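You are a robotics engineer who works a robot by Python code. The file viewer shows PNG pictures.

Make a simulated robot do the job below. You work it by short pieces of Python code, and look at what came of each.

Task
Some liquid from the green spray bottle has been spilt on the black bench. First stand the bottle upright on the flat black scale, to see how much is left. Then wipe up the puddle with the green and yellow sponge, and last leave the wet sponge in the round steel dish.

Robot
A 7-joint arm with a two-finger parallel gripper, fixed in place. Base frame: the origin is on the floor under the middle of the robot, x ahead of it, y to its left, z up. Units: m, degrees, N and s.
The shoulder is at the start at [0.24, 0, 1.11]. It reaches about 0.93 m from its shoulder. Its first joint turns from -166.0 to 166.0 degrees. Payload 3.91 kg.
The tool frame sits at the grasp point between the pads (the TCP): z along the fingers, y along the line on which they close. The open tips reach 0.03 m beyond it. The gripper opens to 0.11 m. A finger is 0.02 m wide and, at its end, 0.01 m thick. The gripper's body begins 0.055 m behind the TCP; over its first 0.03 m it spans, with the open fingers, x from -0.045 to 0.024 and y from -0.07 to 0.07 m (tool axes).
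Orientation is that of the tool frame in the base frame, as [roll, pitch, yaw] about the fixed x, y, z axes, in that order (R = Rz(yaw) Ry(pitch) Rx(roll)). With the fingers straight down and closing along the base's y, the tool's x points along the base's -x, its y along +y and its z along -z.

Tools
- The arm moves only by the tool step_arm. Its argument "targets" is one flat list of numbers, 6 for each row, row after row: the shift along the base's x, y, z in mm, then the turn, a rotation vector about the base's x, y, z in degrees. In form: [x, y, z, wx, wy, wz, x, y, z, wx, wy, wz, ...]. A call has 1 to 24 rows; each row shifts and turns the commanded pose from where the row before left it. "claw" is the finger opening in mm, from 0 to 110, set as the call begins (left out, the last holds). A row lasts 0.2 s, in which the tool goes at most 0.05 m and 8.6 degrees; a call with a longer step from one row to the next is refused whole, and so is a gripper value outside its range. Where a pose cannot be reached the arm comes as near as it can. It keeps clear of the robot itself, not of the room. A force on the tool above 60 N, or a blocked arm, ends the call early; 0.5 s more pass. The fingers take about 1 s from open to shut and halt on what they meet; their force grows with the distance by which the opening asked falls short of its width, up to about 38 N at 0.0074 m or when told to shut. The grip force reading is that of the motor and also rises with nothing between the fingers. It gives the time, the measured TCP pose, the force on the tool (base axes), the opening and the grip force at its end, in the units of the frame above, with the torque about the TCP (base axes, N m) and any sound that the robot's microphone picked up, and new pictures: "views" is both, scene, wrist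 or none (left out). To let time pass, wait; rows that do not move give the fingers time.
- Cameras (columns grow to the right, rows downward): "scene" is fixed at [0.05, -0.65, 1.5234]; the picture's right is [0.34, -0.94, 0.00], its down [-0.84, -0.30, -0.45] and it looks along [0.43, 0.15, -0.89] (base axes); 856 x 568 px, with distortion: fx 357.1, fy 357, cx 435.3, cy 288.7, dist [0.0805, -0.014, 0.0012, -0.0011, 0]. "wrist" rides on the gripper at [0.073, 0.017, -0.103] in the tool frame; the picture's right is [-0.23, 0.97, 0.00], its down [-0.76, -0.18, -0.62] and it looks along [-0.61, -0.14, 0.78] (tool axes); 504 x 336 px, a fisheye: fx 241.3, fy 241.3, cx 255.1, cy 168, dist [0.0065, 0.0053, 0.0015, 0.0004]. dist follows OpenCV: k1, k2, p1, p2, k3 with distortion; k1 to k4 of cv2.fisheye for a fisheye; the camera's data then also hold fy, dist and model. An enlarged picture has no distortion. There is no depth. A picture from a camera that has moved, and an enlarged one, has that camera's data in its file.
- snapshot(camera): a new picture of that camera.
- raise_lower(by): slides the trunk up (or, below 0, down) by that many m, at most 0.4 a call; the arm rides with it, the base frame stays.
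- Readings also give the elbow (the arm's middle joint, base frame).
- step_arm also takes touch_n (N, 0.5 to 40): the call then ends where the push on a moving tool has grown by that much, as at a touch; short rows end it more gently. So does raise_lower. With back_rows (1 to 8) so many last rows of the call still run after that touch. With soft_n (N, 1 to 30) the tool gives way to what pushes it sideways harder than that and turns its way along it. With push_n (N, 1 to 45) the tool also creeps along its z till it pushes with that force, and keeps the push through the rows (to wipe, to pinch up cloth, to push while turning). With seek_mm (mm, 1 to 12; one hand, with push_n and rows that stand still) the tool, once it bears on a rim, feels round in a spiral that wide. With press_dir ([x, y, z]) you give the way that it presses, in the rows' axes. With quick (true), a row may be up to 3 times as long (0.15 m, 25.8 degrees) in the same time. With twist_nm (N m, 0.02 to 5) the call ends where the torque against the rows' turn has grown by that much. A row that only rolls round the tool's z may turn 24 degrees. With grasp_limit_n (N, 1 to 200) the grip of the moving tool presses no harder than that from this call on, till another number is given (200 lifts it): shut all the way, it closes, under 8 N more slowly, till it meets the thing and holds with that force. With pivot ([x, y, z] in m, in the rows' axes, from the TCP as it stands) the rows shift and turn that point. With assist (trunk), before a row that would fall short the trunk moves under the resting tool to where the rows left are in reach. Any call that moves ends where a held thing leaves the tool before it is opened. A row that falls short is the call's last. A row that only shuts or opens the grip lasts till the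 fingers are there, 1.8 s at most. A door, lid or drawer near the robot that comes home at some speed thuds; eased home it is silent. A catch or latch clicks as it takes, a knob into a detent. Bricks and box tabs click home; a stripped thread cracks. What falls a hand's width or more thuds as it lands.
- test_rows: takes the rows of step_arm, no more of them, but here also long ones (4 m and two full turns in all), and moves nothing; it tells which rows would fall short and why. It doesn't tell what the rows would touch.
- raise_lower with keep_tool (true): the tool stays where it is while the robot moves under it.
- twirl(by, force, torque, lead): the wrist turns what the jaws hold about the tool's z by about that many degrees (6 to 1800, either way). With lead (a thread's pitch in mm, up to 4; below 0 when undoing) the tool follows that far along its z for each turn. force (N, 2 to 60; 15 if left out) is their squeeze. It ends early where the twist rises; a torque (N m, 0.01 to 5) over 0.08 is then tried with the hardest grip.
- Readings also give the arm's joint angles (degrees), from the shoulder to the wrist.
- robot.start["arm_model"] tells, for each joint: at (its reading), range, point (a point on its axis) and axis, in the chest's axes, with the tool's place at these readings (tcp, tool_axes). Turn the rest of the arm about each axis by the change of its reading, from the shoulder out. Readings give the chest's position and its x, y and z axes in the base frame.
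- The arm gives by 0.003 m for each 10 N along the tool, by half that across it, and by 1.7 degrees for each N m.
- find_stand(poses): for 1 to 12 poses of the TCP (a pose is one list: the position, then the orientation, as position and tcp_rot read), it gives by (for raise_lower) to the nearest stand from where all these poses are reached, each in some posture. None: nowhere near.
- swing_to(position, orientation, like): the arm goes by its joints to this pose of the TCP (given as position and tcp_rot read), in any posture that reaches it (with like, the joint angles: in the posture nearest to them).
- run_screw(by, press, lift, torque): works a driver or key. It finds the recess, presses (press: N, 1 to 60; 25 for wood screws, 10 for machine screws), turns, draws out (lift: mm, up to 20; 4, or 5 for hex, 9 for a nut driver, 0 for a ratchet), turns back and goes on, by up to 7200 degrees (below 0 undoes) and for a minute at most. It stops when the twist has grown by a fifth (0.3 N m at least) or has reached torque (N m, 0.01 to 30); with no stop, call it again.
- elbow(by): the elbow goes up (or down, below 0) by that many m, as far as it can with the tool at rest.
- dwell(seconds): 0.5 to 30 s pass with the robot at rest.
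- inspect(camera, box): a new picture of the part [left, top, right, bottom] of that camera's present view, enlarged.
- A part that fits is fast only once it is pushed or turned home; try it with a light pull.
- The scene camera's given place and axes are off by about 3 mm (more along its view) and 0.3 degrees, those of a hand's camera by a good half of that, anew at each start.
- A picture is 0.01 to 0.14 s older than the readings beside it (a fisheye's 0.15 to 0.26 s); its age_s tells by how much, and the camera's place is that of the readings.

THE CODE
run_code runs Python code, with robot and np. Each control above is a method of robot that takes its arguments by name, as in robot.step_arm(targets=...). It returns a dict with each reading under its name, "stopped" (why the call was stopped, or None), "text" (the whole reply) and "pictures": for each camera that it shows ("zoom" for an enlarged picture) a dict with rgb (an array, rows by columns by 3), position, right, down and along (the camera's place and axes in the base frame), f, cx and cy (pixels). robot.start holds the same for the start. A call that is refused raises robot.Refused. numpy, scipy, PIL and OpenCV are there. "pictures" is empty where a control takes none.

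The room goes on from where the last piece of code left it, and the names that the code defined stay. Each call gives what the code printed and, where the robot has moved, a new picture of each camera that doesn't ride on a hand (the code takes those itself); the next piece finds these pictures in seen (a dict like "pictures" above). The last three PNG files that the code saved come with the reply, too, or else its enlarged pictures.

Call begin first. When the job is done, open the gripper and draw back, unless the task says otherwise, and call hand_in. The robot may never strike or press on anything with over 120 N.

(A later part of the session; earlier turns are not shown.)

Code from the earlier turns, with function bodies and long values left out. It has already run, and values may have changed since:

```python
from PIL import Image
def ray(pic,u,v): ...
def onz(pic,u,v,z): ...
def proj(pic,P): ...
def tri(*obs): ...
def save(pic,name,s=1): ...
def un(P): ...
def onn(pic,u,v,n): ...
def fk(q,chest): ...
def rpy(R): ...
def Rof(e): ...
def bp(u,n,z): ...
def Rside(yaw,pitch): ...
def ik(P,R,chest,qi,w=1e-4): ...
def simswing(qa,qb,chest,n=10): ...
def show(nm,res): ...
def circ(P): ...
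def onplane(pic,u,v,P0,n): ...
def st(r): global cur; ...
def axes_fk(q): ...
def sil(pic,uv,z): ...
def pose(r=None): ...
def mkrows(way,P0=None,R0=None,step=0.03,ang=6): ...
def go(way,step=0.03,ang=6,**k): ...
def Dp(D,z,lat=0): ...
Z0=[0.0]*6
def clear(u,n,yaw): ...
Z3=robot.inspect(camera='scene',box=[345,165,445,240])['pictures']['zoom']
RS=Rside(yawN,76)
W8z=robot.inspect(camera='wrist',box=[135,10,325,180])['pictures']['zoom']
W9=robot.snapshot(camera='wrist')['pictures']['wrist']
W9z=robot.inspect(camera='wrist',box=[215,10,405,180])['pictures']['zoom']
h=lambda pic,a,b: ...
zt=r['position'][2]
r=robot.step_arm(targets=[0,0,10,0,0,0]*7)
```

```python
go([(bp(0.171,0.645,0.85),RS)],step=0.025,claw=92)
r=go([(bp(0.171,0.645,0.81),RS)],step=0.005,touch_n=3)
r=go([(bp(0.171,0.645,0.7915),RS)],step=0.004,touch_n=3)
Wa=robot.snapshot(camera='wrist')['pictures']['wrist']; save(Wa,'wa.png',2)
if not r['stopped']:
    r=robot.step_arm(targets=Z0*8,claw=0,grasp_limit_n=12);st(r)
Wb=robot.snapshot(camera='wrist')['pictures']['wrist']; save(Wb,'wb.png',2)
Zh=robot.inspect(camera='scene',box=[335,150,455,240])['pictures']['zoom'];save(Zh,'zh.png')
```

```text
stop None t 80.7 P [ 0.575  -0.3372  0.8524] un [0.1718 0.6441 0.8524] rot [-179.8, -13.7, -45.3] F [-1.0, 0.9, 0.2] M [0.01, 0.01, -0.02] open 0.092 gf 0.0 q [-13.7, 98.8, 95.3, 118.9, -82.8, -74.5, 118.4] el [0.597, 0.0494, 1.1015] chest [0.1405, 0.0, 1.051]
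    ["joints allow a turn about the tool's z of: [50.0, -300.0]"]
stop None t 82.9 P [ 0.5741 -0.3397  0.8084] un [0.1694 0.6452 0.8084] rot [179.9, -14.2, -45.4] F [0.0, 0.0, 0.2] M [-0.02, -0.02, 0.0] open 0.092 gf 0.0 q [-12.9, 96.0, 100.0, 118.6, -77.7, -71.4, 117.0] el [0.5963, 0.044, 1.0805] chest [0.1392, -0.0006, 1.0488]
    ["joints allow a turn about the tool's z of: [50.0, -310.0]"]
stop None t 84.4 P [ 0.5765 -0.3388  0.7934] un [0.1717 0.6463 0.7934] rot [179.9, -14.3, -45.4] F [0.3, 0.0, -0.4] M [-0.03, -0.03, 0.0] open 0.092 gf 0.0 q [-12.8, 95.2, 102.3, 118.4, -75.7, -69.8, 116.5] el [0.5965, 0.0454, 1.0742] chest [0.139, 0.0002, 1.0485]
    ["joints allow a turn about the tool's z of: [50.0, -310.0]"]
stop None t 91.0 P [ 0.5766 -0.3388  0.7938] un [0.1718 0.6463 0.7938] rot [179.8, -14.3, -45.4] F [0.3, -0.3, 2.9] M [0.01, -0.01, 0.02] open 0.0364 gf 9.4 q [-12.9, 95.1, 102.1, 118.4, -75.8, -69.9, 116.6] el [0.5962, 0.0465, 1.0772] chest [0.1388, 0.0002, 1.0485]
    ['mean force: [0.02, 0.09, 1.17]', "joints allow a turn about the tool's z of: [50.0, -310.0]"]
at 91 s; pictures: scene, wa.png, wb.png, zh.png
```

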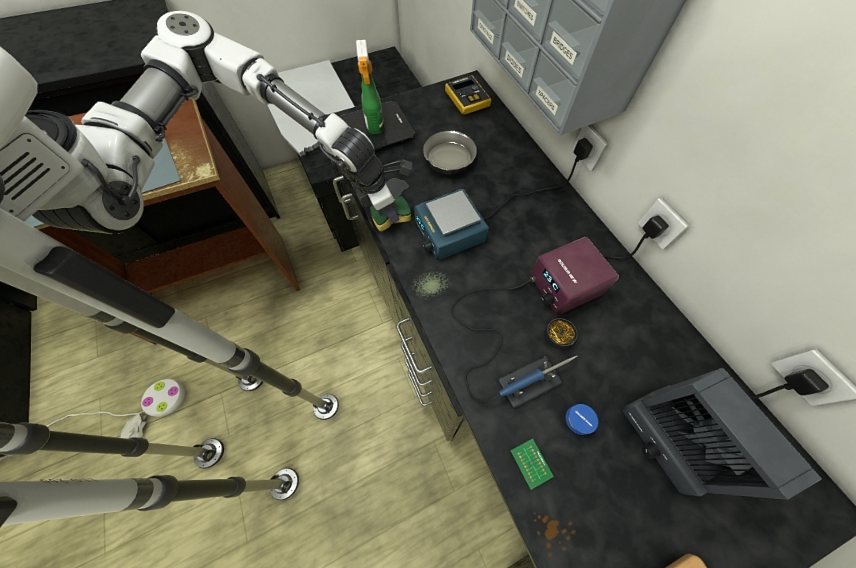

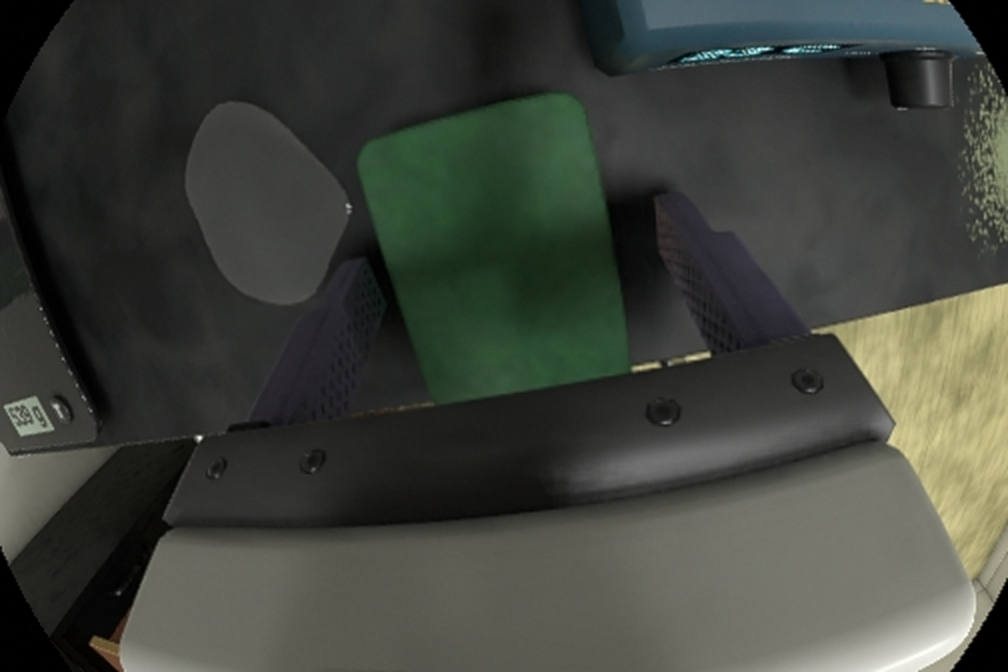

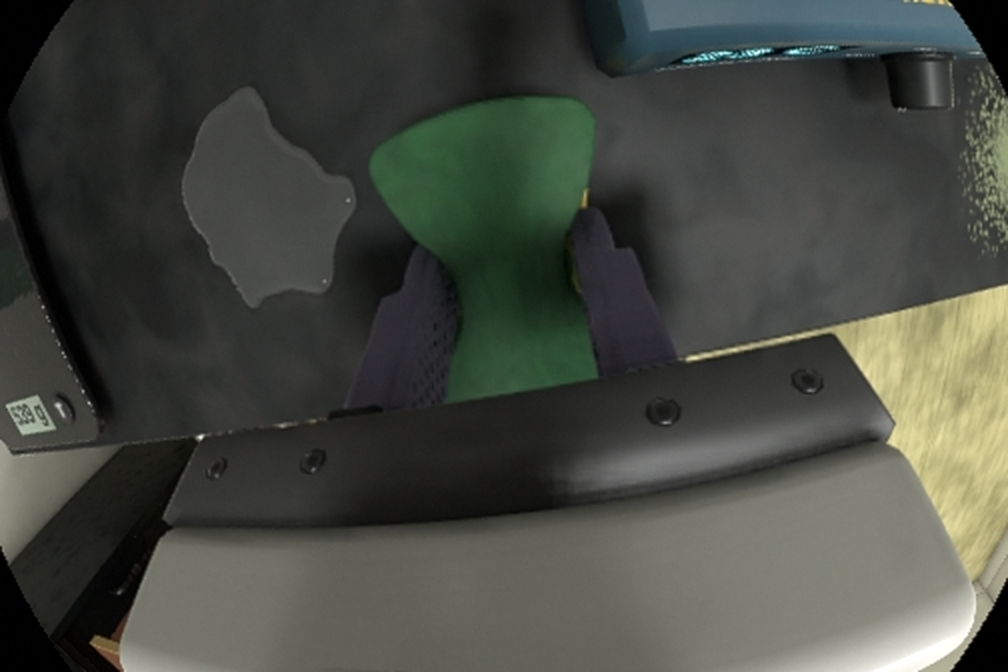

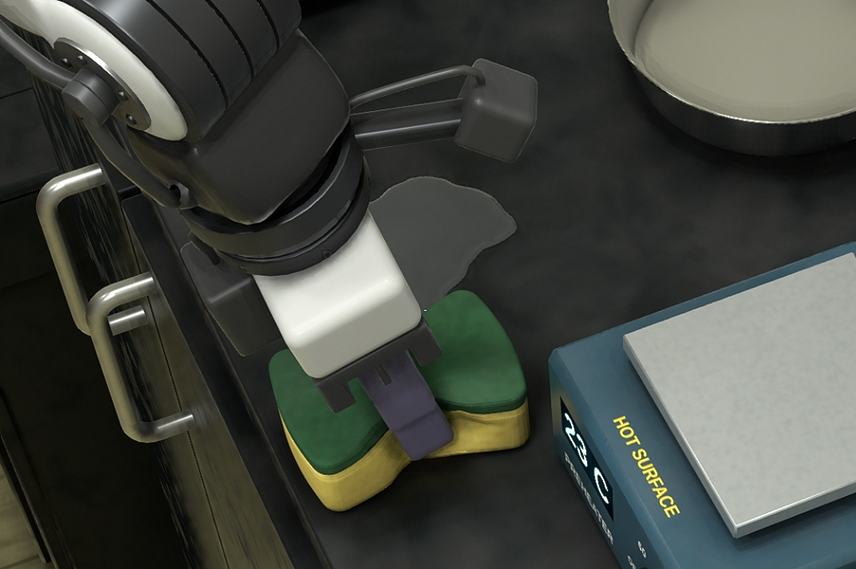

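```python
r=robot.step_arm(targets=Z0*6,claw=47);st(r)
r=robot.step_arm(targets=[0,0,4,0,0,0]*5+Z0*3);st(r)
Wb=robot.snapshot(camera='wrist')['pictures']['wrist']; save(Wb,'wb.png',2)
Zh=robot.inspect(camera='scene',box=[335,150,455,240])['pictures']['zoom'];save(Zh,'zh.png')
```

```text
stop None t 93.0 P [ 0.5767 -0.3389  0.7934] un [0.1718 0.6465 0.7934] rot [179.6, -14.2, -45.3] F [-0.1, -0.5, 1.7] M [-0.01, 0.0, 0.01] open 0.0481 gf 5.1 q [-13.0, 94.9, 102.1, 118.3, -75.8, -69.9, 116.7] el [0.5971, 0.0501, 1.0712] chest [0.1389, 0.0002, 1.0485]
    ['mean force: [0.1, 0.23, 1.54]', "joints allow a turn about the tool's z of: [50.0, -310.0]"]
stop None t 96.0 P [ 0.5768 -0.3383  0.8137] un [0.1723 0.6461 0.8137] rot [179.8, -13.9, -45.5] F [-0.1, 0.3, 0.0] M [-0.01, 0.04, -0.02] open 0.055 gf 3.8 q [-13.2, 96.2, 99.6, 118.3, -78.6, -71.6, 117.7] el [0.5972, 0.0475, 1.0808] chest [0.139, 0.0002, 1.0485]
    ['mean force: [0.01, 0.15, -0.14]', "joints allow a turn about the tool's z of: [50.0, -310.0]"]
at 96 s; pictures: scene, wb.png, zh.png
```

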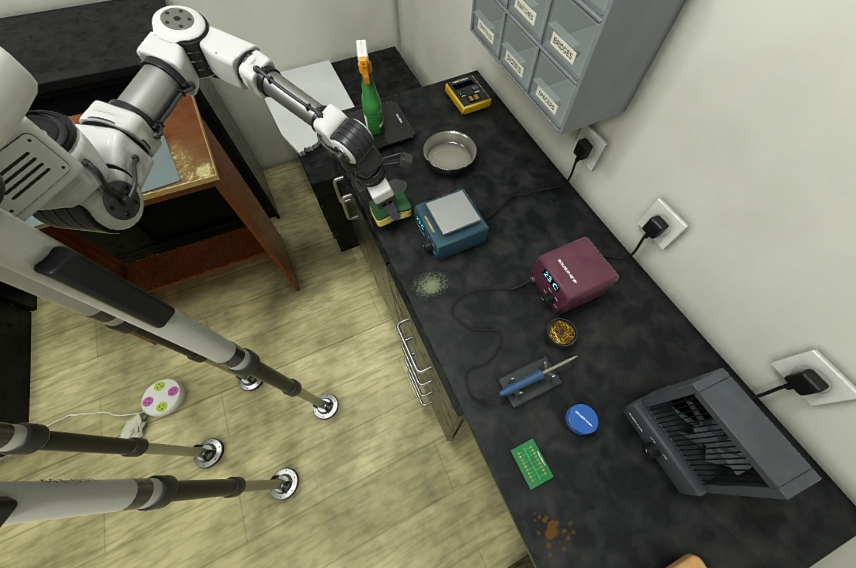

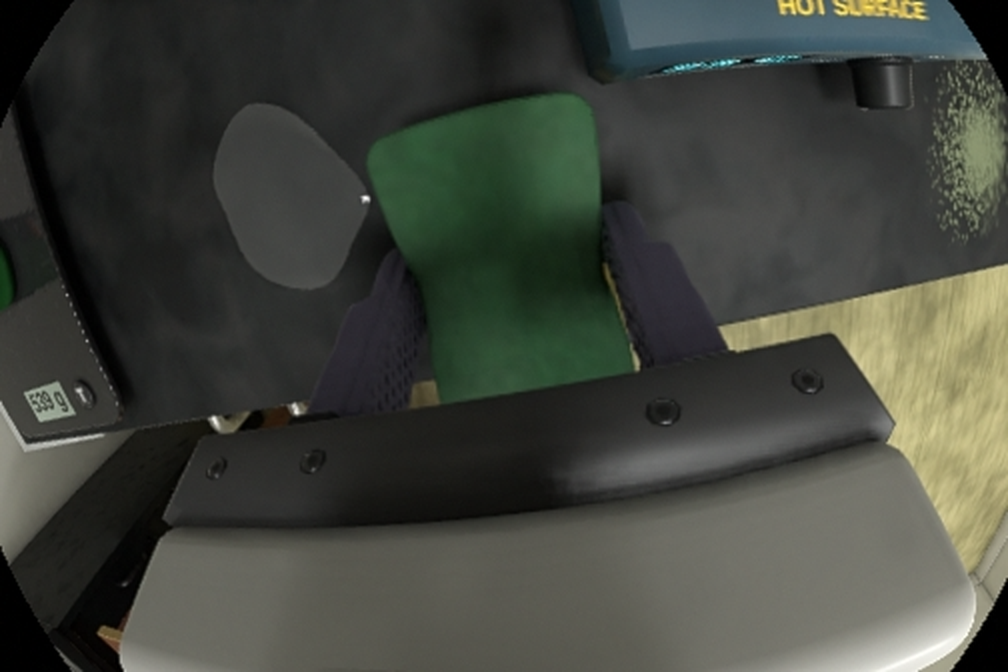

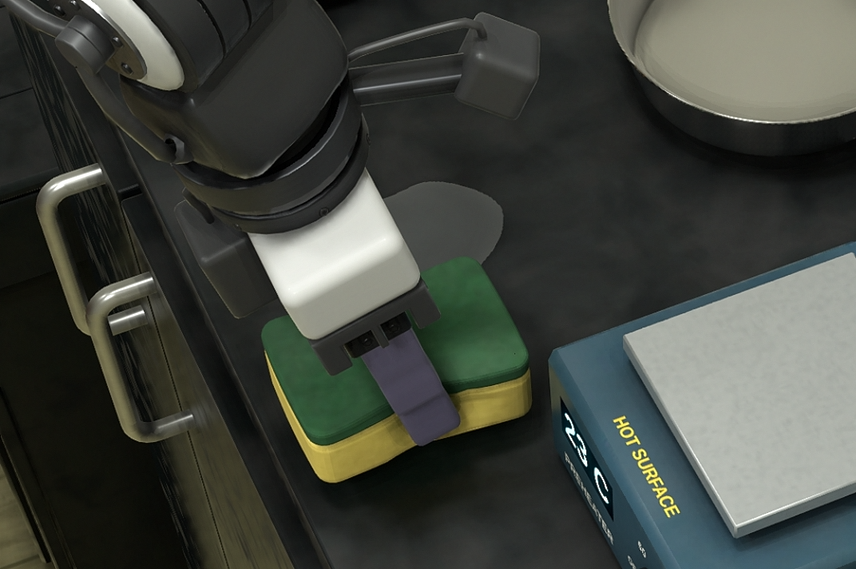

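```python
r=robot.dwell(seconds=0.6);st(r)
r=robot.step_arm(targets=Z0*6,claw=43);st(r)
r=robot.dwell(seconds=1.5);st(r)
r=robot.step_arm(targets=Z0*4);st(r)
```

```text
stop None t 96.6 P [ 0.5767 -0.3384  0.8136] un [0.1722 0.6461 0.8136] rot [179.8, -13.9, -45.5] F [0.6, 0.0, 0.5] M [0.04, -0.03, 0.0] open 0.05 gf 4.9 q [-13.2, 96.2, 99.6, 118.3, -78.6, -71.6, 117.7] el [0.5972, 0.0475, 1.0808] chest [0.139, 0.0002, 1.0485]
    ['mean force: [-0.1, -0.41, 0.12]']
stop None t 98.5 P [ 0.5766 -0.3384  0.8136] un [0.1721 0.646  0.8136] rot [179.8, -13.9, -45.5] F [-0.3, 0.5, -1.3] M [0.0, -0.03, 0.01] open 0.044 gf 6.2 q [-13.2, 96.2, 99.6, 118.3, -78.6, -71.6, 117.7] el [0.5972, 0.0475, 1.0808] chest [0.139, 0.0002, 1.0485]
    ['mean force: [0.08, -0.09, -0.09]', "joints allow a turn about the tool's z of: [50.0, -310.0]"]
stop None t 100.0 P [ 0.5766 -0.3384  0.8136] un [0.1721 0.646  0.8136] rot [179.8, -13.9, -45.5] F [-1.0, 0.4, -1.6] M [-0.02, -0.01, -0.01] open 0.044 gf 6.2 q [-13.2, 96.2, 99.6, 118.3, -78.6, -71.6, 117.7] el [0.5972, 0.0475, 1.0808] chest [0.139, 0.0002, 1.0485]
    ['mean force: [-0.04, 0.0, -0.14]']
stop None t 100.9 P [ 0.5766 -0.3384  0.8136] un [0.1721 0.646  0.8136] rot [179.8, -13.9, -45.5] F [0.0, 0.3, -0.5] M [0.0, -0.03, 0.04] open 0.044 gf 5.8 q [-13.2, 96.2, 99.6, 118.3, -78.6, -71.6, 117.7] el [0.5972, 0.0475, 1.0808] chest [0.139, 0.0002, 1.0485]
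    ['mean force: [-0.08, 0.03, -0.03]', "joints allow a turn about the tool's z of: [50.0, -310.0]"]
at 101 s; pictures: scene
```

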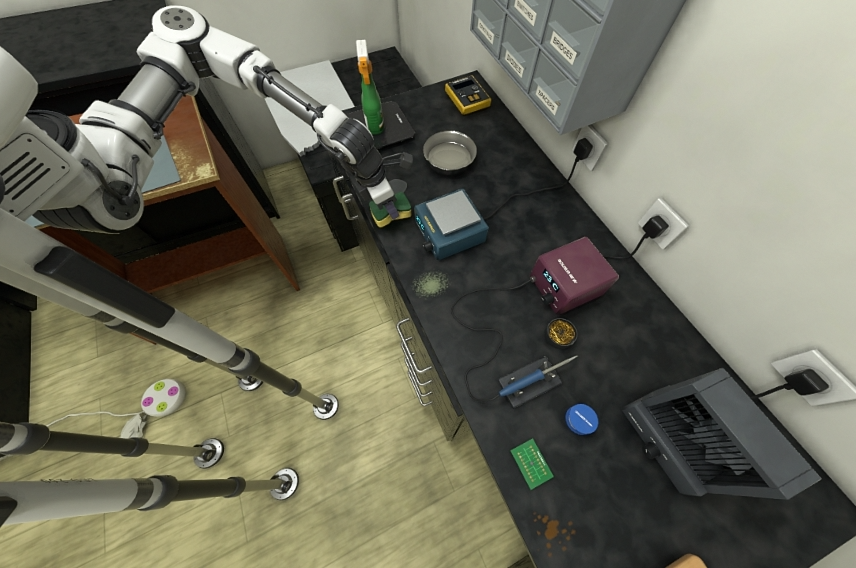

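```python
go([(bp(0.256,0.688,0.814),RS)],step=0.015)
r=go([(bp(0.256,0.688,0.795),RS)],step=0.003,touch_n=4)
for i in range(4):
    r=robot.step_arm(targets=[0,0,-1.5,0,0,0]+Z0*3);st(r)
    mf=[l for l in r['text'].split('\n') if l.startswith('mean force')][0]
    fz=eval(mf.split(':')[1])[2]
    if fz>3.5 or r['position'][2]<0.7875: break
r=robot.dwell(seconds=2);st(r)
Wb=robot.snapshot(camera='wrist')['pictures']['wrist']; save(Wb,'wb.png',2)
Zh=robot.inspect(camera='scene',box=[335,140,455,230])['pictures']['zoom'];save(Zh,'zh.png')
```

```text
stop None t 102.8 P [ 0.6638 -0.3094  0.8139] un [0.2545 0.6867 0.8139] rot [-179.8, -14.0, -45.6] F [1.1, -0.1, 0.3] M [-0.03, -0.02, 0.01] open 0.044 gf 5.8 q [-18.2, 95.7, 99.7, 108.7, -81.8, -69.3, 132.8] el [0.5917, 0.0788, 1.0809] chest [0.1396, -0.0006, 1.051]
    ["joints allow a turn about the tool's z of: [40.0, -330.0]"]
stop None t 105.0 P [ 0.6678 -0.3076  0.7943] un [0.2586 0.6883 0.7943] rot [180.0, -14.3, -45.2] F [-0.4, 0.7, 1.0] M [0.0, 0.06, -0.02] open 0.0441 gf 6.3 q [-18.2, 93.8, 101.4, 108.0, -79.4, -68.0, 132.6] el [0.591, 0.0784, 1.0656] chest [0.1397, -0.0005, 1.051]
    ["joints allow a turn about the tool's z of: [40.0, -330.0]"]
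stop None t 105.8 P [ 0.666  -0.3081  0.7937] un [0.257  0.6873 0.7937] rot [180.0, -14.3, -45.2] F [-0.4, -0.2, 2.1] M [0.0, -0.01, 0.0] open 0.0441 gf 6.4 q [-18.1, 93.7, 101.5, 108.0, -79.3, -68.0, 132.6] el [0.5953, 0.0776, 1.0636] chest [0.1396, -0.0005, 1.051]
    ['mean force: [-0.57, -0.16, 1.73]', "joints allow a turn about the tool's z of: [40.0, -330.0]"]
stop None t 106.7 P [ 0.667  -0.3083  0.7919] un [0.2575 0.6882 0.7919] rot [-179.9, -14.3, -45.2] F [0.2, 0.4, 3.3] M [-0.02, -0.01, 0.0] open 0.0443 gf 7.4 q [-17.9, 93.5, 102.3, 107.8, -78.7, -67.3, 132.4] el [0.5939, 0.0785, 1.0701] chest [0.1401, -0.0002, 1.0553]
    ['mean force: [0.24, -0.21, 2.35]', "joints allow a turn about the tool's z of: [40.0, -330.0]"]
stop None t 107.6 P [ 0.6672 -0.3086  0.7904] un [0.2575 0.6885 0.7904] rot [-179.9, -14.4, -45.2] F [-0.4, -0.3, 4.0] M [-0.04, -0.02, 0.01] open 0.0443 gf 7.3 q [-17.9, 93.4, 102.4, 107.8, -78.6, -67.2, 132.3] el [0.5939, 0.0785, 1.0701] chest [0.14, -0.0002, 1.0553]
    ['mean force: [0.37, -0.13, 3.5]', "joints allow a turn about the tool's z of: [40.0, -330.0]"]
stop None t 108.5 P [ 0.6671 -0.3086  0.7899] un [0.2574 0.6885 0.7899] rot [-179.9, -14.4, -45.2] F [0.0, 0.2, 5.2] M [-0.02, 0.0, 0.01] open 0.0443 gf 7.0 q [-18.0, 93.3, 102.4, 107.8, -78.5, -67.2, 132.3] el [0.591, 0.0803, 1.0681] chest [0.1399, -0.0002, 1.0554]
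    ['mean force: [-0.07, 0.08, 4.59]', "joints allow a turn about the tool's z of: [40.0, -330.0]"]
stop None t 110.5 P [ 0.6671 -0.3086  0.7899] un [0.2574 0.6885 0.7899] rot [-179.9, -14.4, -45.2] F [0.6, -0.5, 4.9] M [0.02, -0.01, 0.01] open 0.0443 gf 7.0 q [-18.0, 93.3, 102.4, 107.8, -78.5, -67.2, 132.3] el [0.591, 0.0803, 1.0681] chest [0.14, -0.0002, 1.0554]
    ['mean force: [-0.01, -0.1, 4.51]']
at 111 s; pictures: scene, wb.png, zh.png
```

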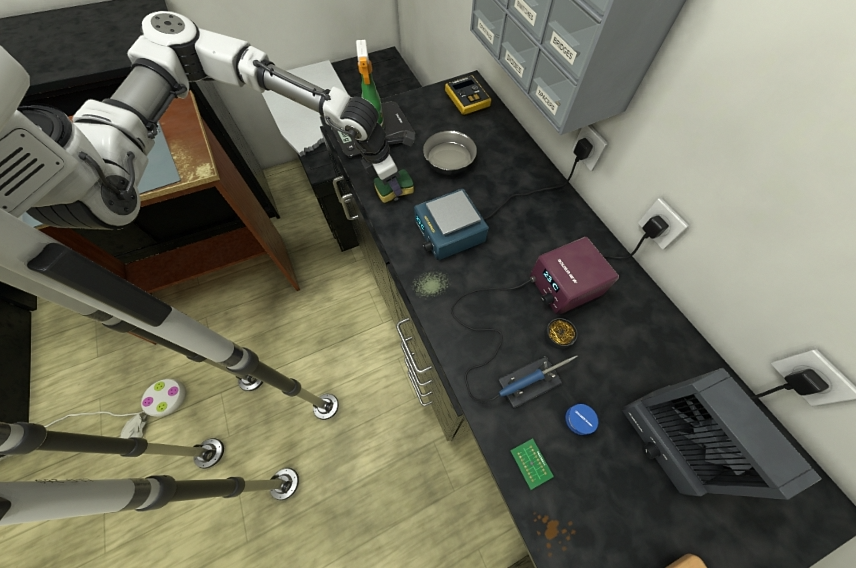

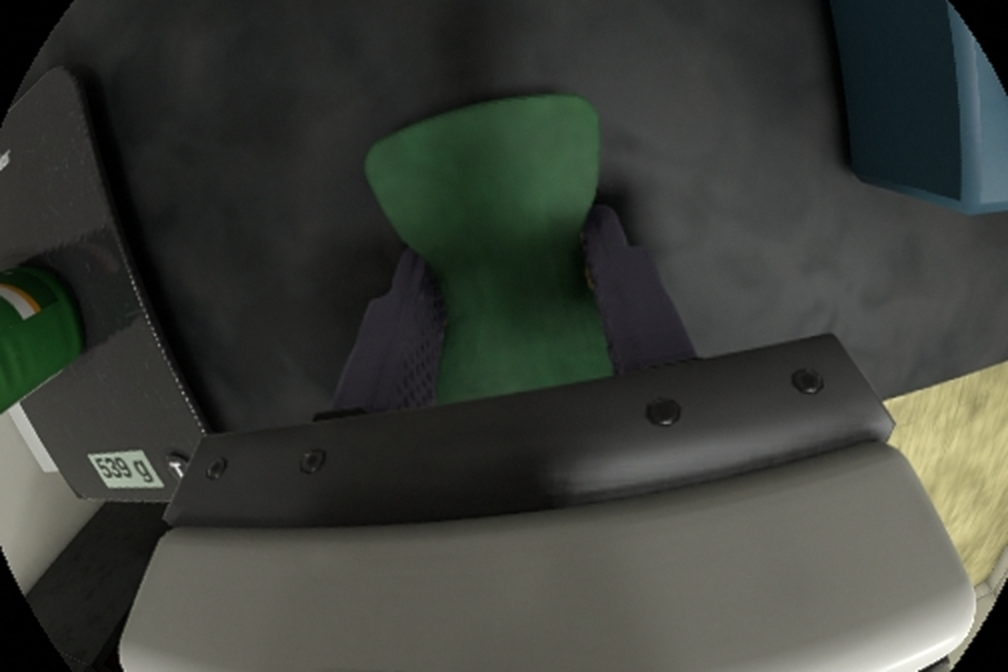

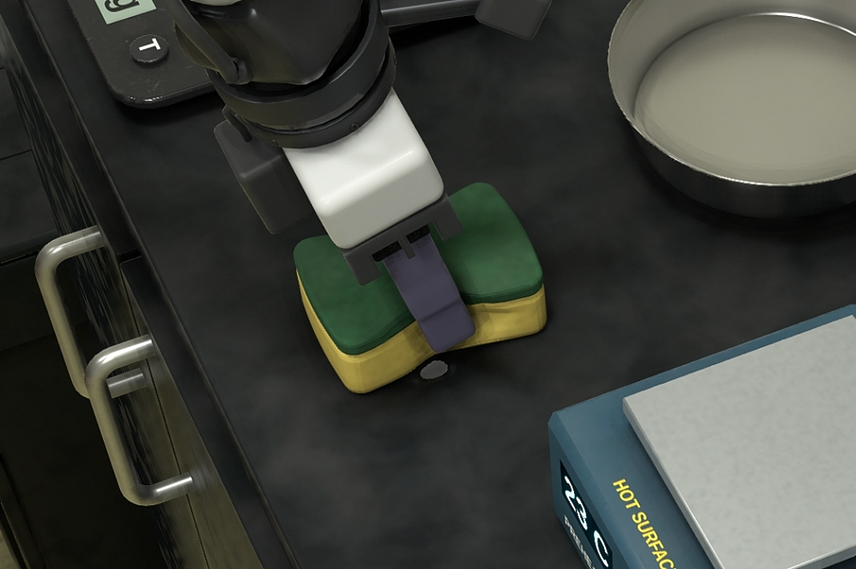

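```python
zw=0.790
r=go([(bp(0.205,0.688,zw),RS),(bp(0.305,0.688,zw),RS)],step=0.007)
r=go([(bp(0.305,0.708,zw),RS),(bp(0.21,0.708,zw),RS)],step=0.007)
r=go([(bp(0.21,0.67,zw),RS),(bp(0.305,0.67,zw),RS)],step=0.007)
r=go([(bp(0.256,0.688,zw),RS)],step=0.007)
r=robot.dwell(seconds=1);st(r)
r=go([(bp(0.256,0.688,0.83),RS)],step=0.005)
r=go([(bp(0.265,0.655,0.89),RS)],step=0.015)
Wb=robot.snapshot(camera='wrist')['pictures']['wrist']; save(Wb,'wb.png',2)
Zh=robot.inspect(camera='scene',box=[335,140,455,230])['pictures']['zoom'];save(Zh,'zh.png')
```

```text
stop None t 115.5 P [ 0.6988 -0.2753  0.7905] un [0.3034 0.6871 0.7905] rot [179.6, -13.7, -45.0] F [-2.4, -1.6, 3.2] M [-0.06, 0.05, -0.02] open 0.0443 gf 7.6 q [-22.4, 93.9, 101.4, 105.4, -82.1, -67.0, 140.0] el [0.5882, 0.1046, 1.069] chest [0.1402, 0.0, 1.047]
    ["joints allow a turn about the tool's z of: [30.0, -340.0]"]
stop None t 119.3 P [ 0.651  -0.3553  0.7891] un [0.2131 0.7104 0.7891] rot [-179.2, -14.1, -45.7] F [2.4, 1.9, 4.6] M [0.06, -0.07, -0.01] open 0.0443 gf 6.6 q [-10.6, 92.8, 101.6, 104.3, -78.2, -69.4, 129.0] el [0.5987, 0.032, 1.0612] chest [0.1393, -0.0002, 1.0516]
    ["joints allow a turn about the tool's z of: [40.0, -330.0]"]
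stop None t 123.7 P [ 0.683 -0.264  0.789] un [0.3001 0.6679 0.789 ] rot [179.2, -14.1, -45.0] F [-1.6, -1.3, 3.5] M [-0.06, 0.06, -0.01] open 0.0443 gf 6.4 q [-24.9, 92.0, 102.1, 109.3, -79.0, -66.7, 138.1] el [0.5811, 0.12, 1.0642] chest [0.1391, 0.0009, 1.0589]
    ["joints allow a turn about the tool's z of: [30.0, -340.0]"]
stop None t 125.4 P [ 0.6681 -0.3056  0.7898] un [0.2602 0.687  0.7898] rot [-179.7, -13.9, -45.4] F [0.3, 2.3, 3.5] M [0.07, -0.07, 0.05] open 0.0443 gf 6.4 q [-18.3, 91.4, 101.5, 107.4, -77.5, -68.9, 133.3] el [0.5926, 0.0799, 1.0629] chest [0.1392, 0.001, 1.0589]
    ["joints allow a turn about the tool's z of: [40.0, -330.0]"]
stop None t 126.4 P [ 0.6682 -0.3056  0.7899] un [0.2603 0.6871 0.7899] rot [-179.7, -13.9, -45.4] F [0.7, 1.3, 3.2] M [0.06, -0.06, 0.01] open 0.0443 gf 6.4 q [-18.3, 91.4, 101.5, 107.4, -77.4, -68.9, 133.3] el [0.5926, 0.0799, 1.0629] chest [0.1392, 0.0011, 1.0589]
    ['mean force: [0.87, 2.19, 3.37]']
stop None t 128.6 P [ 0.6647 -0.3116  0.831 ] un [0.2536 0.6889 0.831 ] rot [-179.9, -13.9, -45.4] F [0.0, -1.3, -0.6] M [-0.01, 0.03, -0.03] open 0.0439 gf 5.7 q [-18.2, 93.9, 97.3, 108.2, -81.2, -72.1, 133.5] el [0.5905, 0.0785, 1.0766] chest [0.1394, 0.0009, 1.0589]
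    ["joints allow a turn about the tool's z of: [40.0, -320.0]"]
stop None t 130.0 P [ 0.6489 -0.2804  0.8907] un [0.2643 0.6556 0.8907] rot [-179.9, -14.0, -45.4] F [0.6, 0.0, -0.3] M [0.01, 0.01, -0.01] open 0.0439 gf 6.6 q [-24.3, 97.7, 90.5, 114.7, -86.6, -76.5, 133.8] el [0.5815, 0.1154, 1.1078] chest [0.1394, 0.0009, 1.0589]
    ["joints allow a turn about the tool's z of: [30.0, -310.0]"]
at 130 s; pictures: scene, wb.png, zh.png
```

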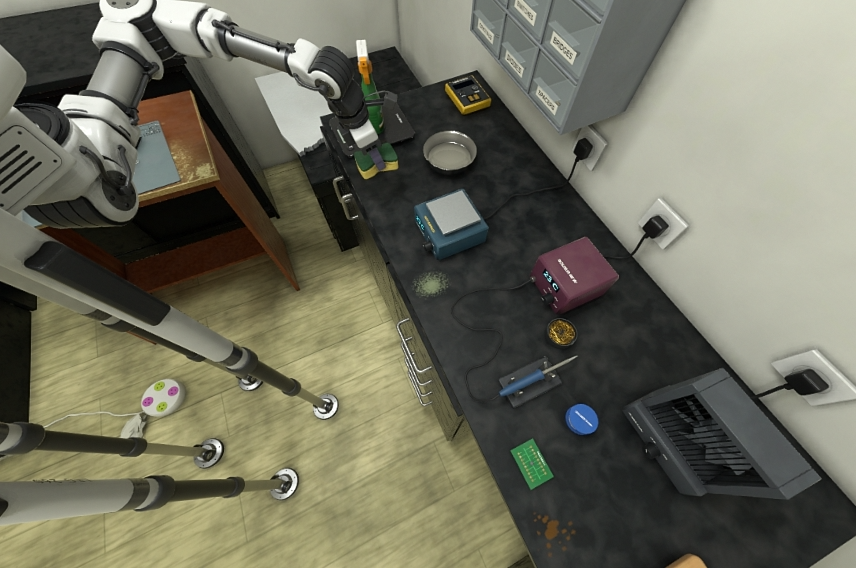

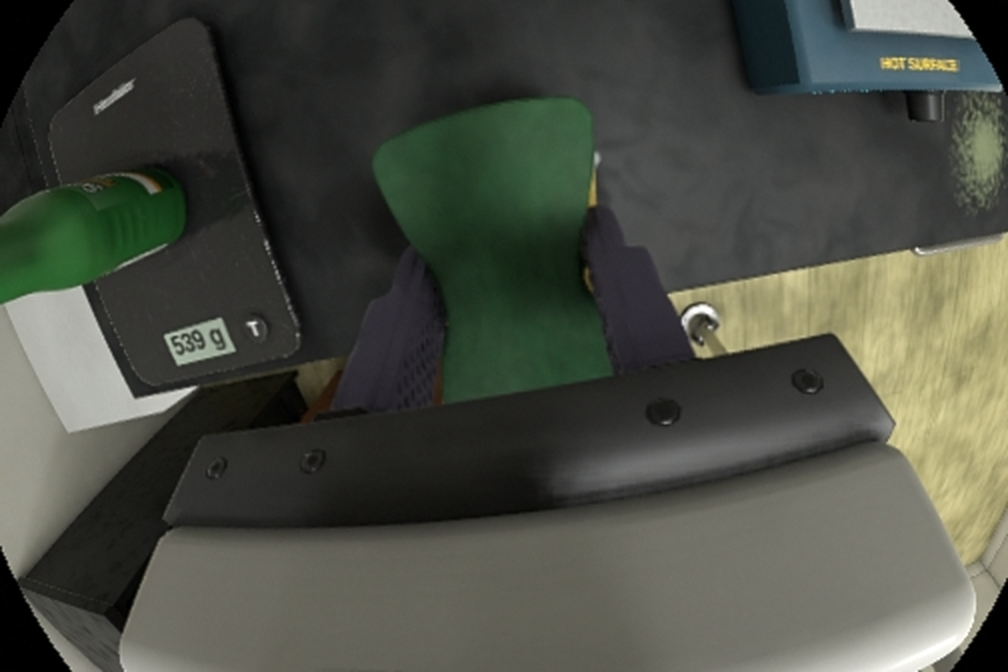

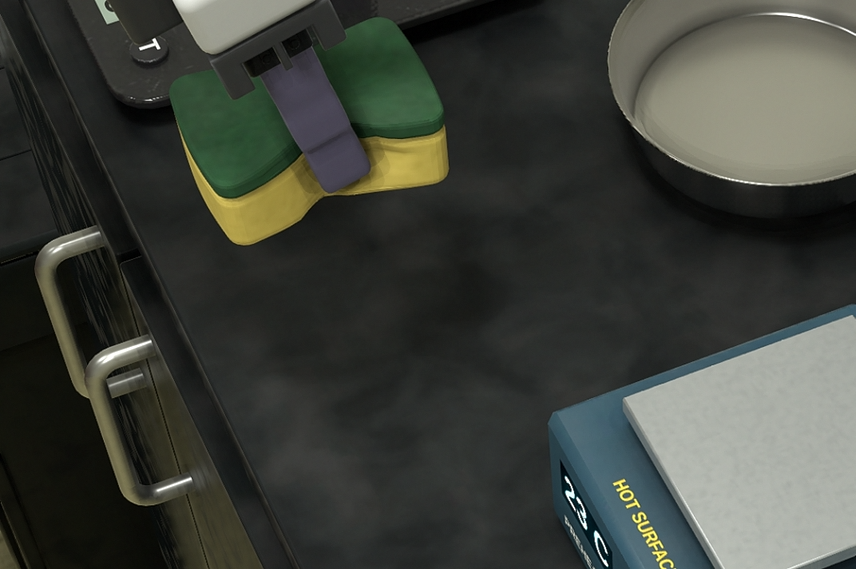

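```python
print(un(onz(Wb,597/2,158/2,0.75)),un(onz(Zh,470,290,0.75)))
Wz=robot.inspect(camera='wrist',box=[260,40,340,120])['pictures']['zoom'];save(Wz,'wz.png',1.5)
r=go([(bp(0.335,0.63,0.885),RS)],step=0.015)
r=robot.dwell(seconds=0.5)
Wc=robot.snapshot(camera='wrist')['pictures']['wrist']; save(Wc,'wc.png',2)
Z3b=robot.inspect(camera='scene',box=[345,165,445,240])['pictures']['zoom']
g=lambda im:np.clip(im.astype(float)*2.4,0,255).astype(np.uint8)
Image.fromarray(np.vstack([g(Z3['rgb'])[:400],g(Z3b['rgb'])[:400]])).save('cmp.png')
```

```text
[0.2211 0.6788 0.75  ] [0.2686 0.7159 0.75  ]
stop None t 131.6 P [ 0.6827 -0.2127  0.8831] un [0.3359 0.6312 0.8831] rot [180.0, -14.0, -45.4] F [-0.1, 0.7, -0.4] M [0.03, 0.01, 0.04] open 0.0439 gf 6.3 q [-34.4, 95.6, 90.1, 115.4, -86.7, -76.2, 143.3] el [0.5594, 0.1756, 1.0943] chest [0.1394, 0.0009, 1.0589]
    ["joints allow a turn about the tool's z of: [20.0, -320.0]"]
at 132 s; pictures: scene, wz.png, wc.png, cmp.png
```

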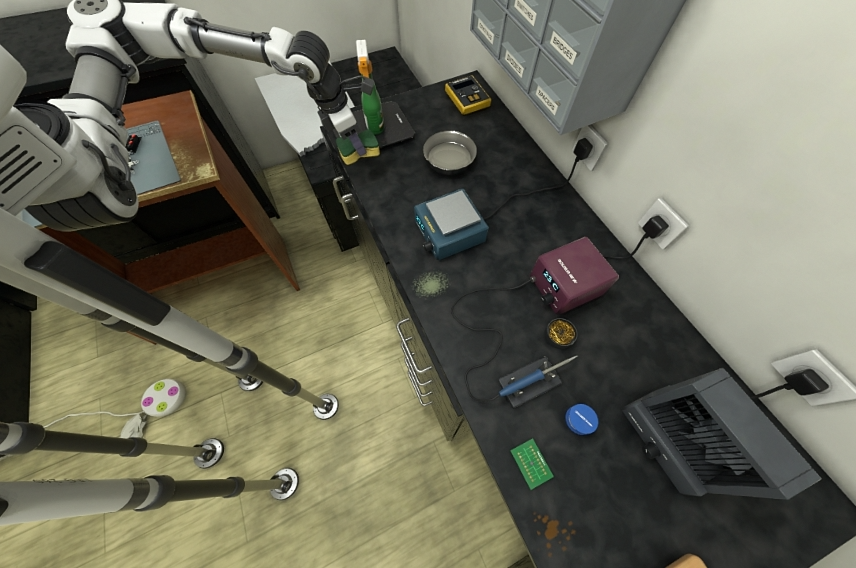

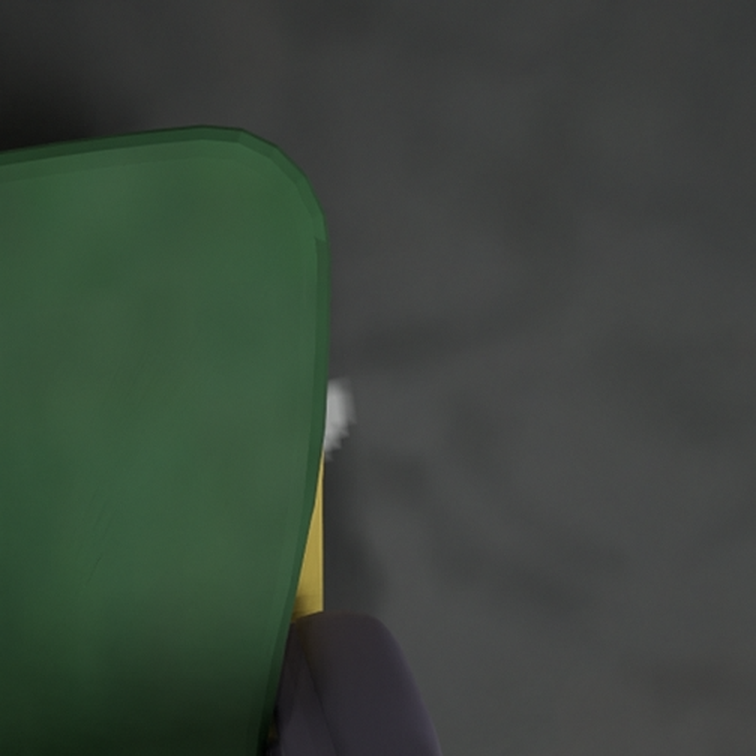

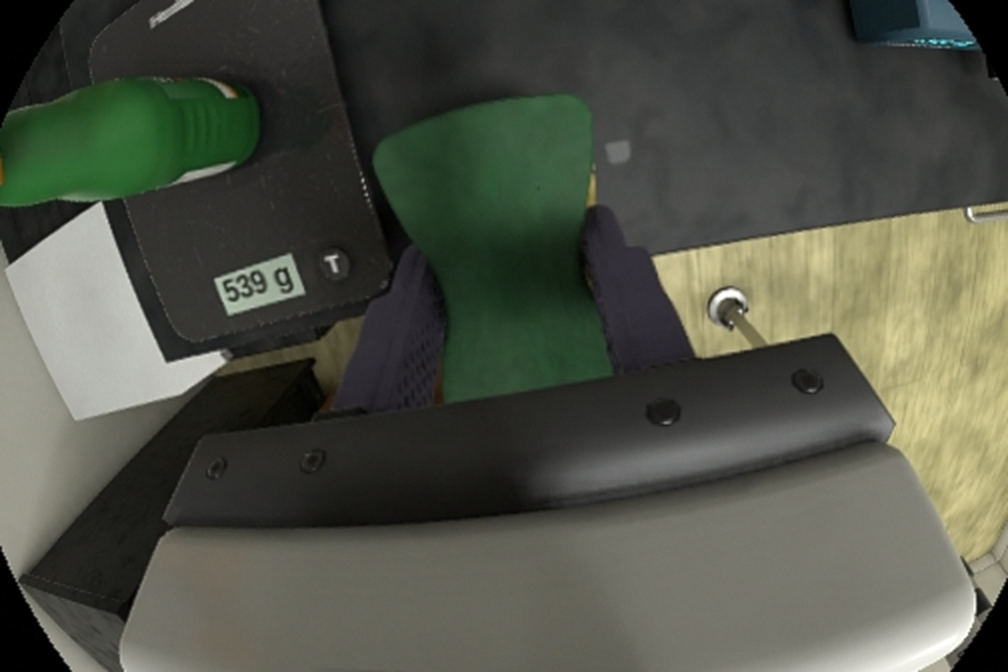

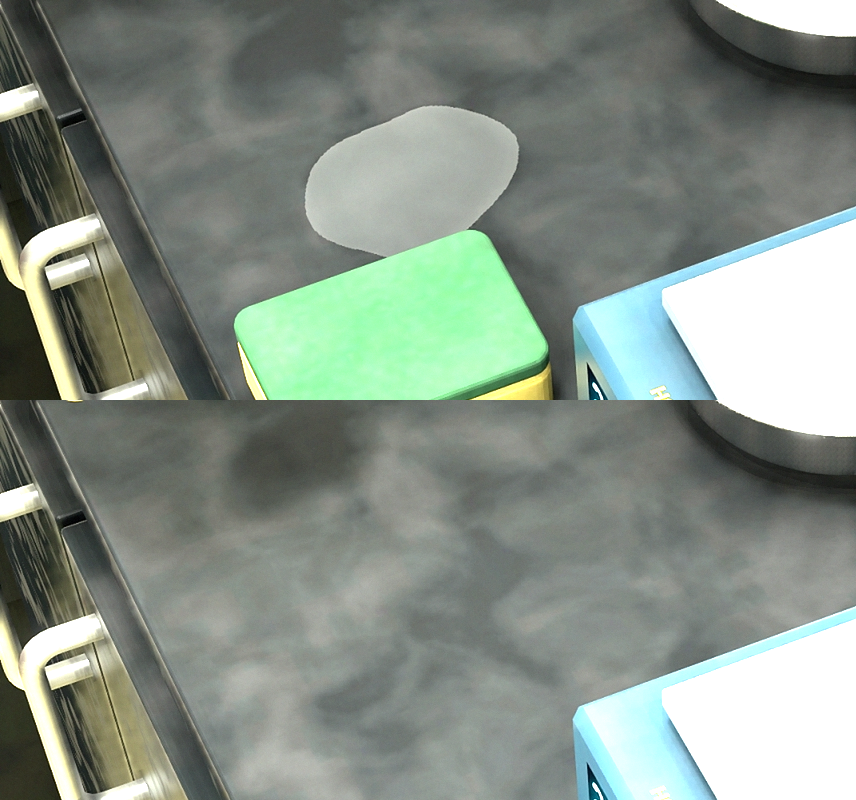

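```python
print(un(onz(Wc,617/2,152/2,0.75)))
A=robot.inspect(camera='wrist',box=[280,20,400,140])['pictures']['zoom']
r=robot.dwell(seconds=20)
B=robot.inspect(camera='wrist',box=[280,20,400,140])['pictures']['zoom']
g=lambda im:np.clip(im.astype(float)*1.8,0,255).astype(np.uint8)
Image.fromarray(np.hstack([g(A['rgb']),g(B['rgb'])])).save('cmp.png')
```

```text
[0.2825 0.6554 0.75  ]
at 152 s; pictures: scene, cmp.png
```

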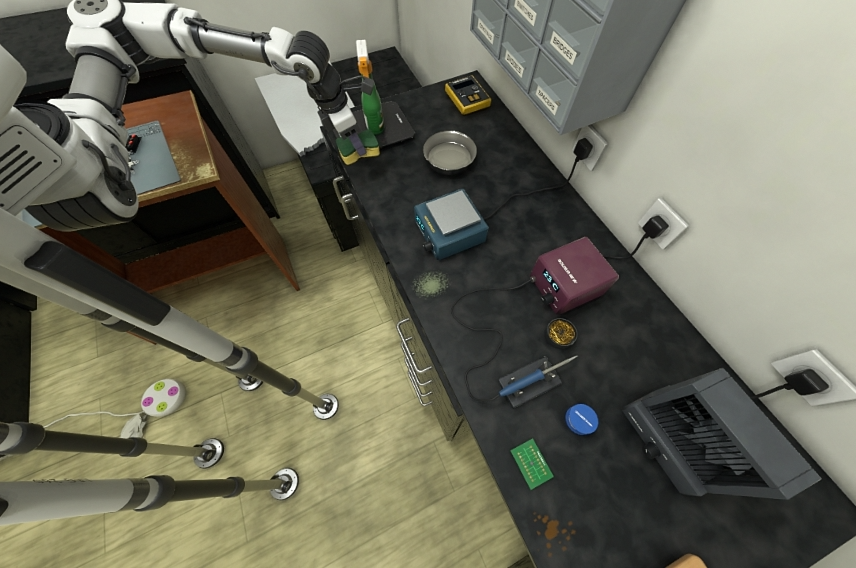

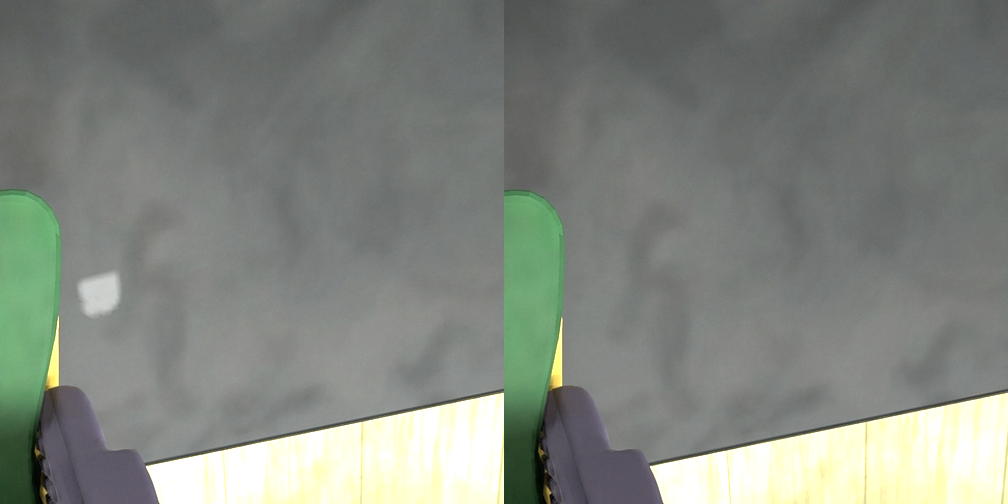

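```python
way=[(bp(0.28,0.70,0.875),RS),(bp(0.286,0.868,0.865),RS)]
t=robot.test_rows(targets=mkrows(way+[(bp(0.286,0.872,0.793),RS)],step=0.02))['text'];print(t)
r=go(way,step=0.012)
r=robot.dwell(seconds=0.5)
Wd=robot.snapshot(camera='wrist')['pictures']['wrist']; save(Wd,'wd.png',2)
Zh=robot.inspect(camera='scene',box=[360,70,540,220])['pictures']['zoom'];save(Zh,'zh.png')
```

```text
every row is in reach
stop None t 157.2 P [ 0.8134 -0.4154  0.8637] un [0.2863 0.8673 0.8637] rot [179.8, -14.2, -45.4] F [0.4, 0.5, -0.2] M [-0.03, -0.01, 0.02] open 0.0439 gf 5.9 q [5.2, 92.0, 91.2, 59.9, -87.7, -76.6, 159.7] el [0.5948, -0.072, 1.0565] chest [0.1397, -0.0008, 1.0504]
    ["joints allow a turn about the tool's z of: [10.0, -330.0]"]
at 158 s; pictures: scene, wd.png, zh.png
```

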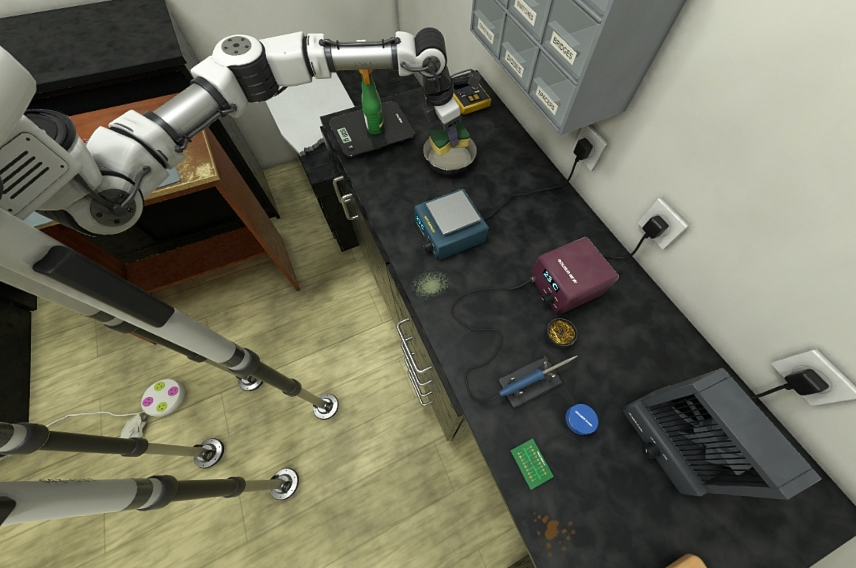

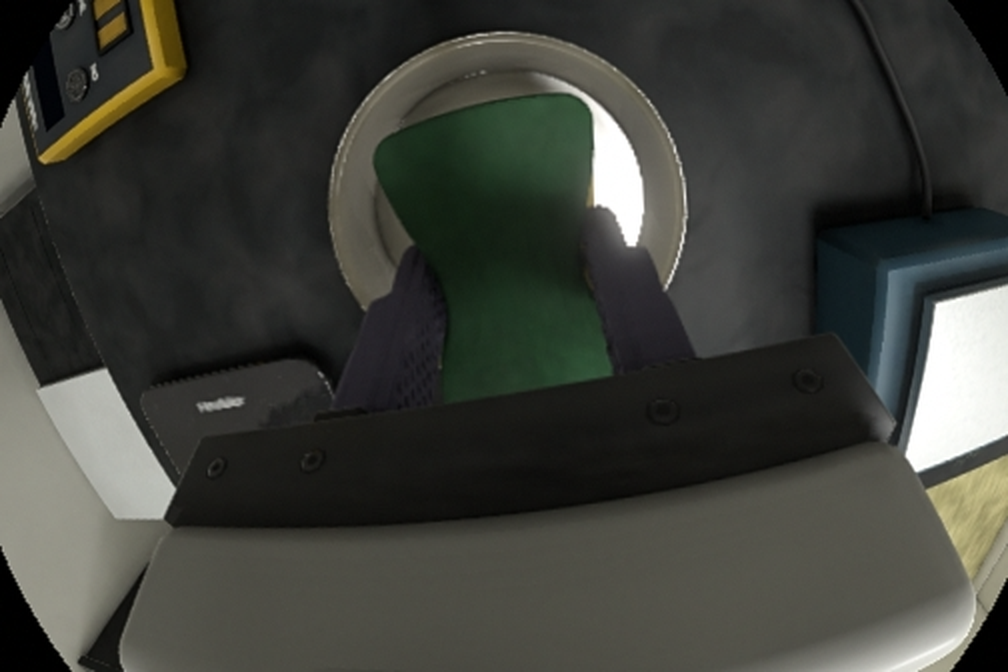

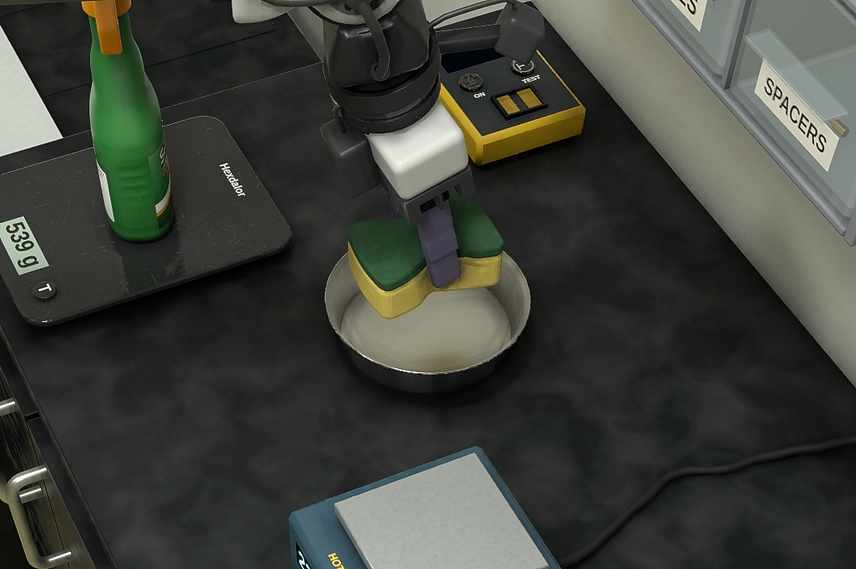

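```python
rim=[(360,308),(333,250),(330,180),(352,115),(410,58),(505,32),(590,52),(655,110),(687,195),(670,283)]
bot=[(377,215),(410,105),(470,73),(530,70),(590,97),(630,145),(643,200),(636,243)]
for z in (0.79,0.795,0.80):
    c,rr,s=circ(np.array([un(onz(Wd,a/2,b/2,z)) for a,b in rim]));print(z,c,rr,s)
c,rr,s=circ(np.array([un(onz(Wd,a/2,b/2,0.753)) for a,b in bot]));print(c,rr,s)
P,R=pose()
print(un(P),[un(onz(Wd,a/2,b/2,P[2]-0.013)) for a,b in [(370,150),(480,102),(592,92)]])
```

```text
0.79 [0.2903 0.8801] 0.07611624271717442 0.0002548347387974552
0.795 [0.2898 0.881 ] 0.07415144553810413 0.0002482566608728787
0.8 [0.2893 0.8818] 0.07218664835903275 0.000241678582948357
[0.2911 0.8805] 0.0657955821654531 0.0006441134002110276
[0.2863 0.8673 0.8637] [array([0.3157, 0.9189, 0.8507]), array([0.2825, 0.9238, 0.8507]), array([0.2528, 0.9203, 0.8507])]
at 158 s; pictures: none, as the robot has not moved
```

```python
r=go([(bp(0.291,0.8735,0.85),RS)],step=0.005)
r=go([(bp(0.291,0.8735,0.803),RS)],step=0.004,touch_n=2.5)
def mean_f(r):
    return eval([l for l in r['text'].split('\n') if l.startswith('mean force')][0].split(':')[1])
if not r['stopped']:
  for i in range(7):
    r=robot.step_arm(targets=[0,0,-1.7,0,0,0]+Z0*4);st(r)
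    if mean_f(r)[2]>0.9: break
Wd=robot.snapshot(camera='wrist')['pictures']['wrist']; save(Wd,'wd.png',2)
Zh=robot.inspect(camera='scene',box=[400,100,510,190])['pictures']['zoom'];save(Zh,'zh.png')
```

```text
stop None t 159.0 P [ 0.8221 -0.417   0.85  ] un [0.2914 0.8745 0.85  ] rot [180.0, -13.7, -45.3] F [0.8, 0.1, -0.4] M [0.0, 0.04, 0.0] open 0.0439 gf 6.4 q [6.7, 90.7, 91.5, 56.4, -87.1, -76.2, 161.7] el [0.5929, -0.0757, 1.0551] chest [0.1397, -0.0008, 1.0504]
    ["joints allow a turn about the tool's z of: [10.0, -330.0]"]
stop stopped in row 12: the force on the tool changed by as much as was asked; the commanded pose now lies on the row's line, as far along as the tool got t 162.2 P [ 0.8206 -0.417   0.808 ] un [0.2903 0.8735 0.808 ] rot [180.0, -14.2, -45.3] F [0.9, -0.1, 1.4] M [0.0, 0.03, 0.01] open 0.0438 gf 6.4 q [6.4, 88.0, 93.9, 57.1, -86.0, -72.2, 160.9] el [0.5901, -0.0738, 1.0318] chest [0.1397, 0.0001, 1.0477]
    ["joints allow a turn about the tool's z of: [10.0, -330.0]", "stopped in row 12: the force on the tool changed by as much as was asked; the commanded pose now lies on the row's line, as far along as the tool got"]
at 162 s; pictures: scene, wd.png, zh.png
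```

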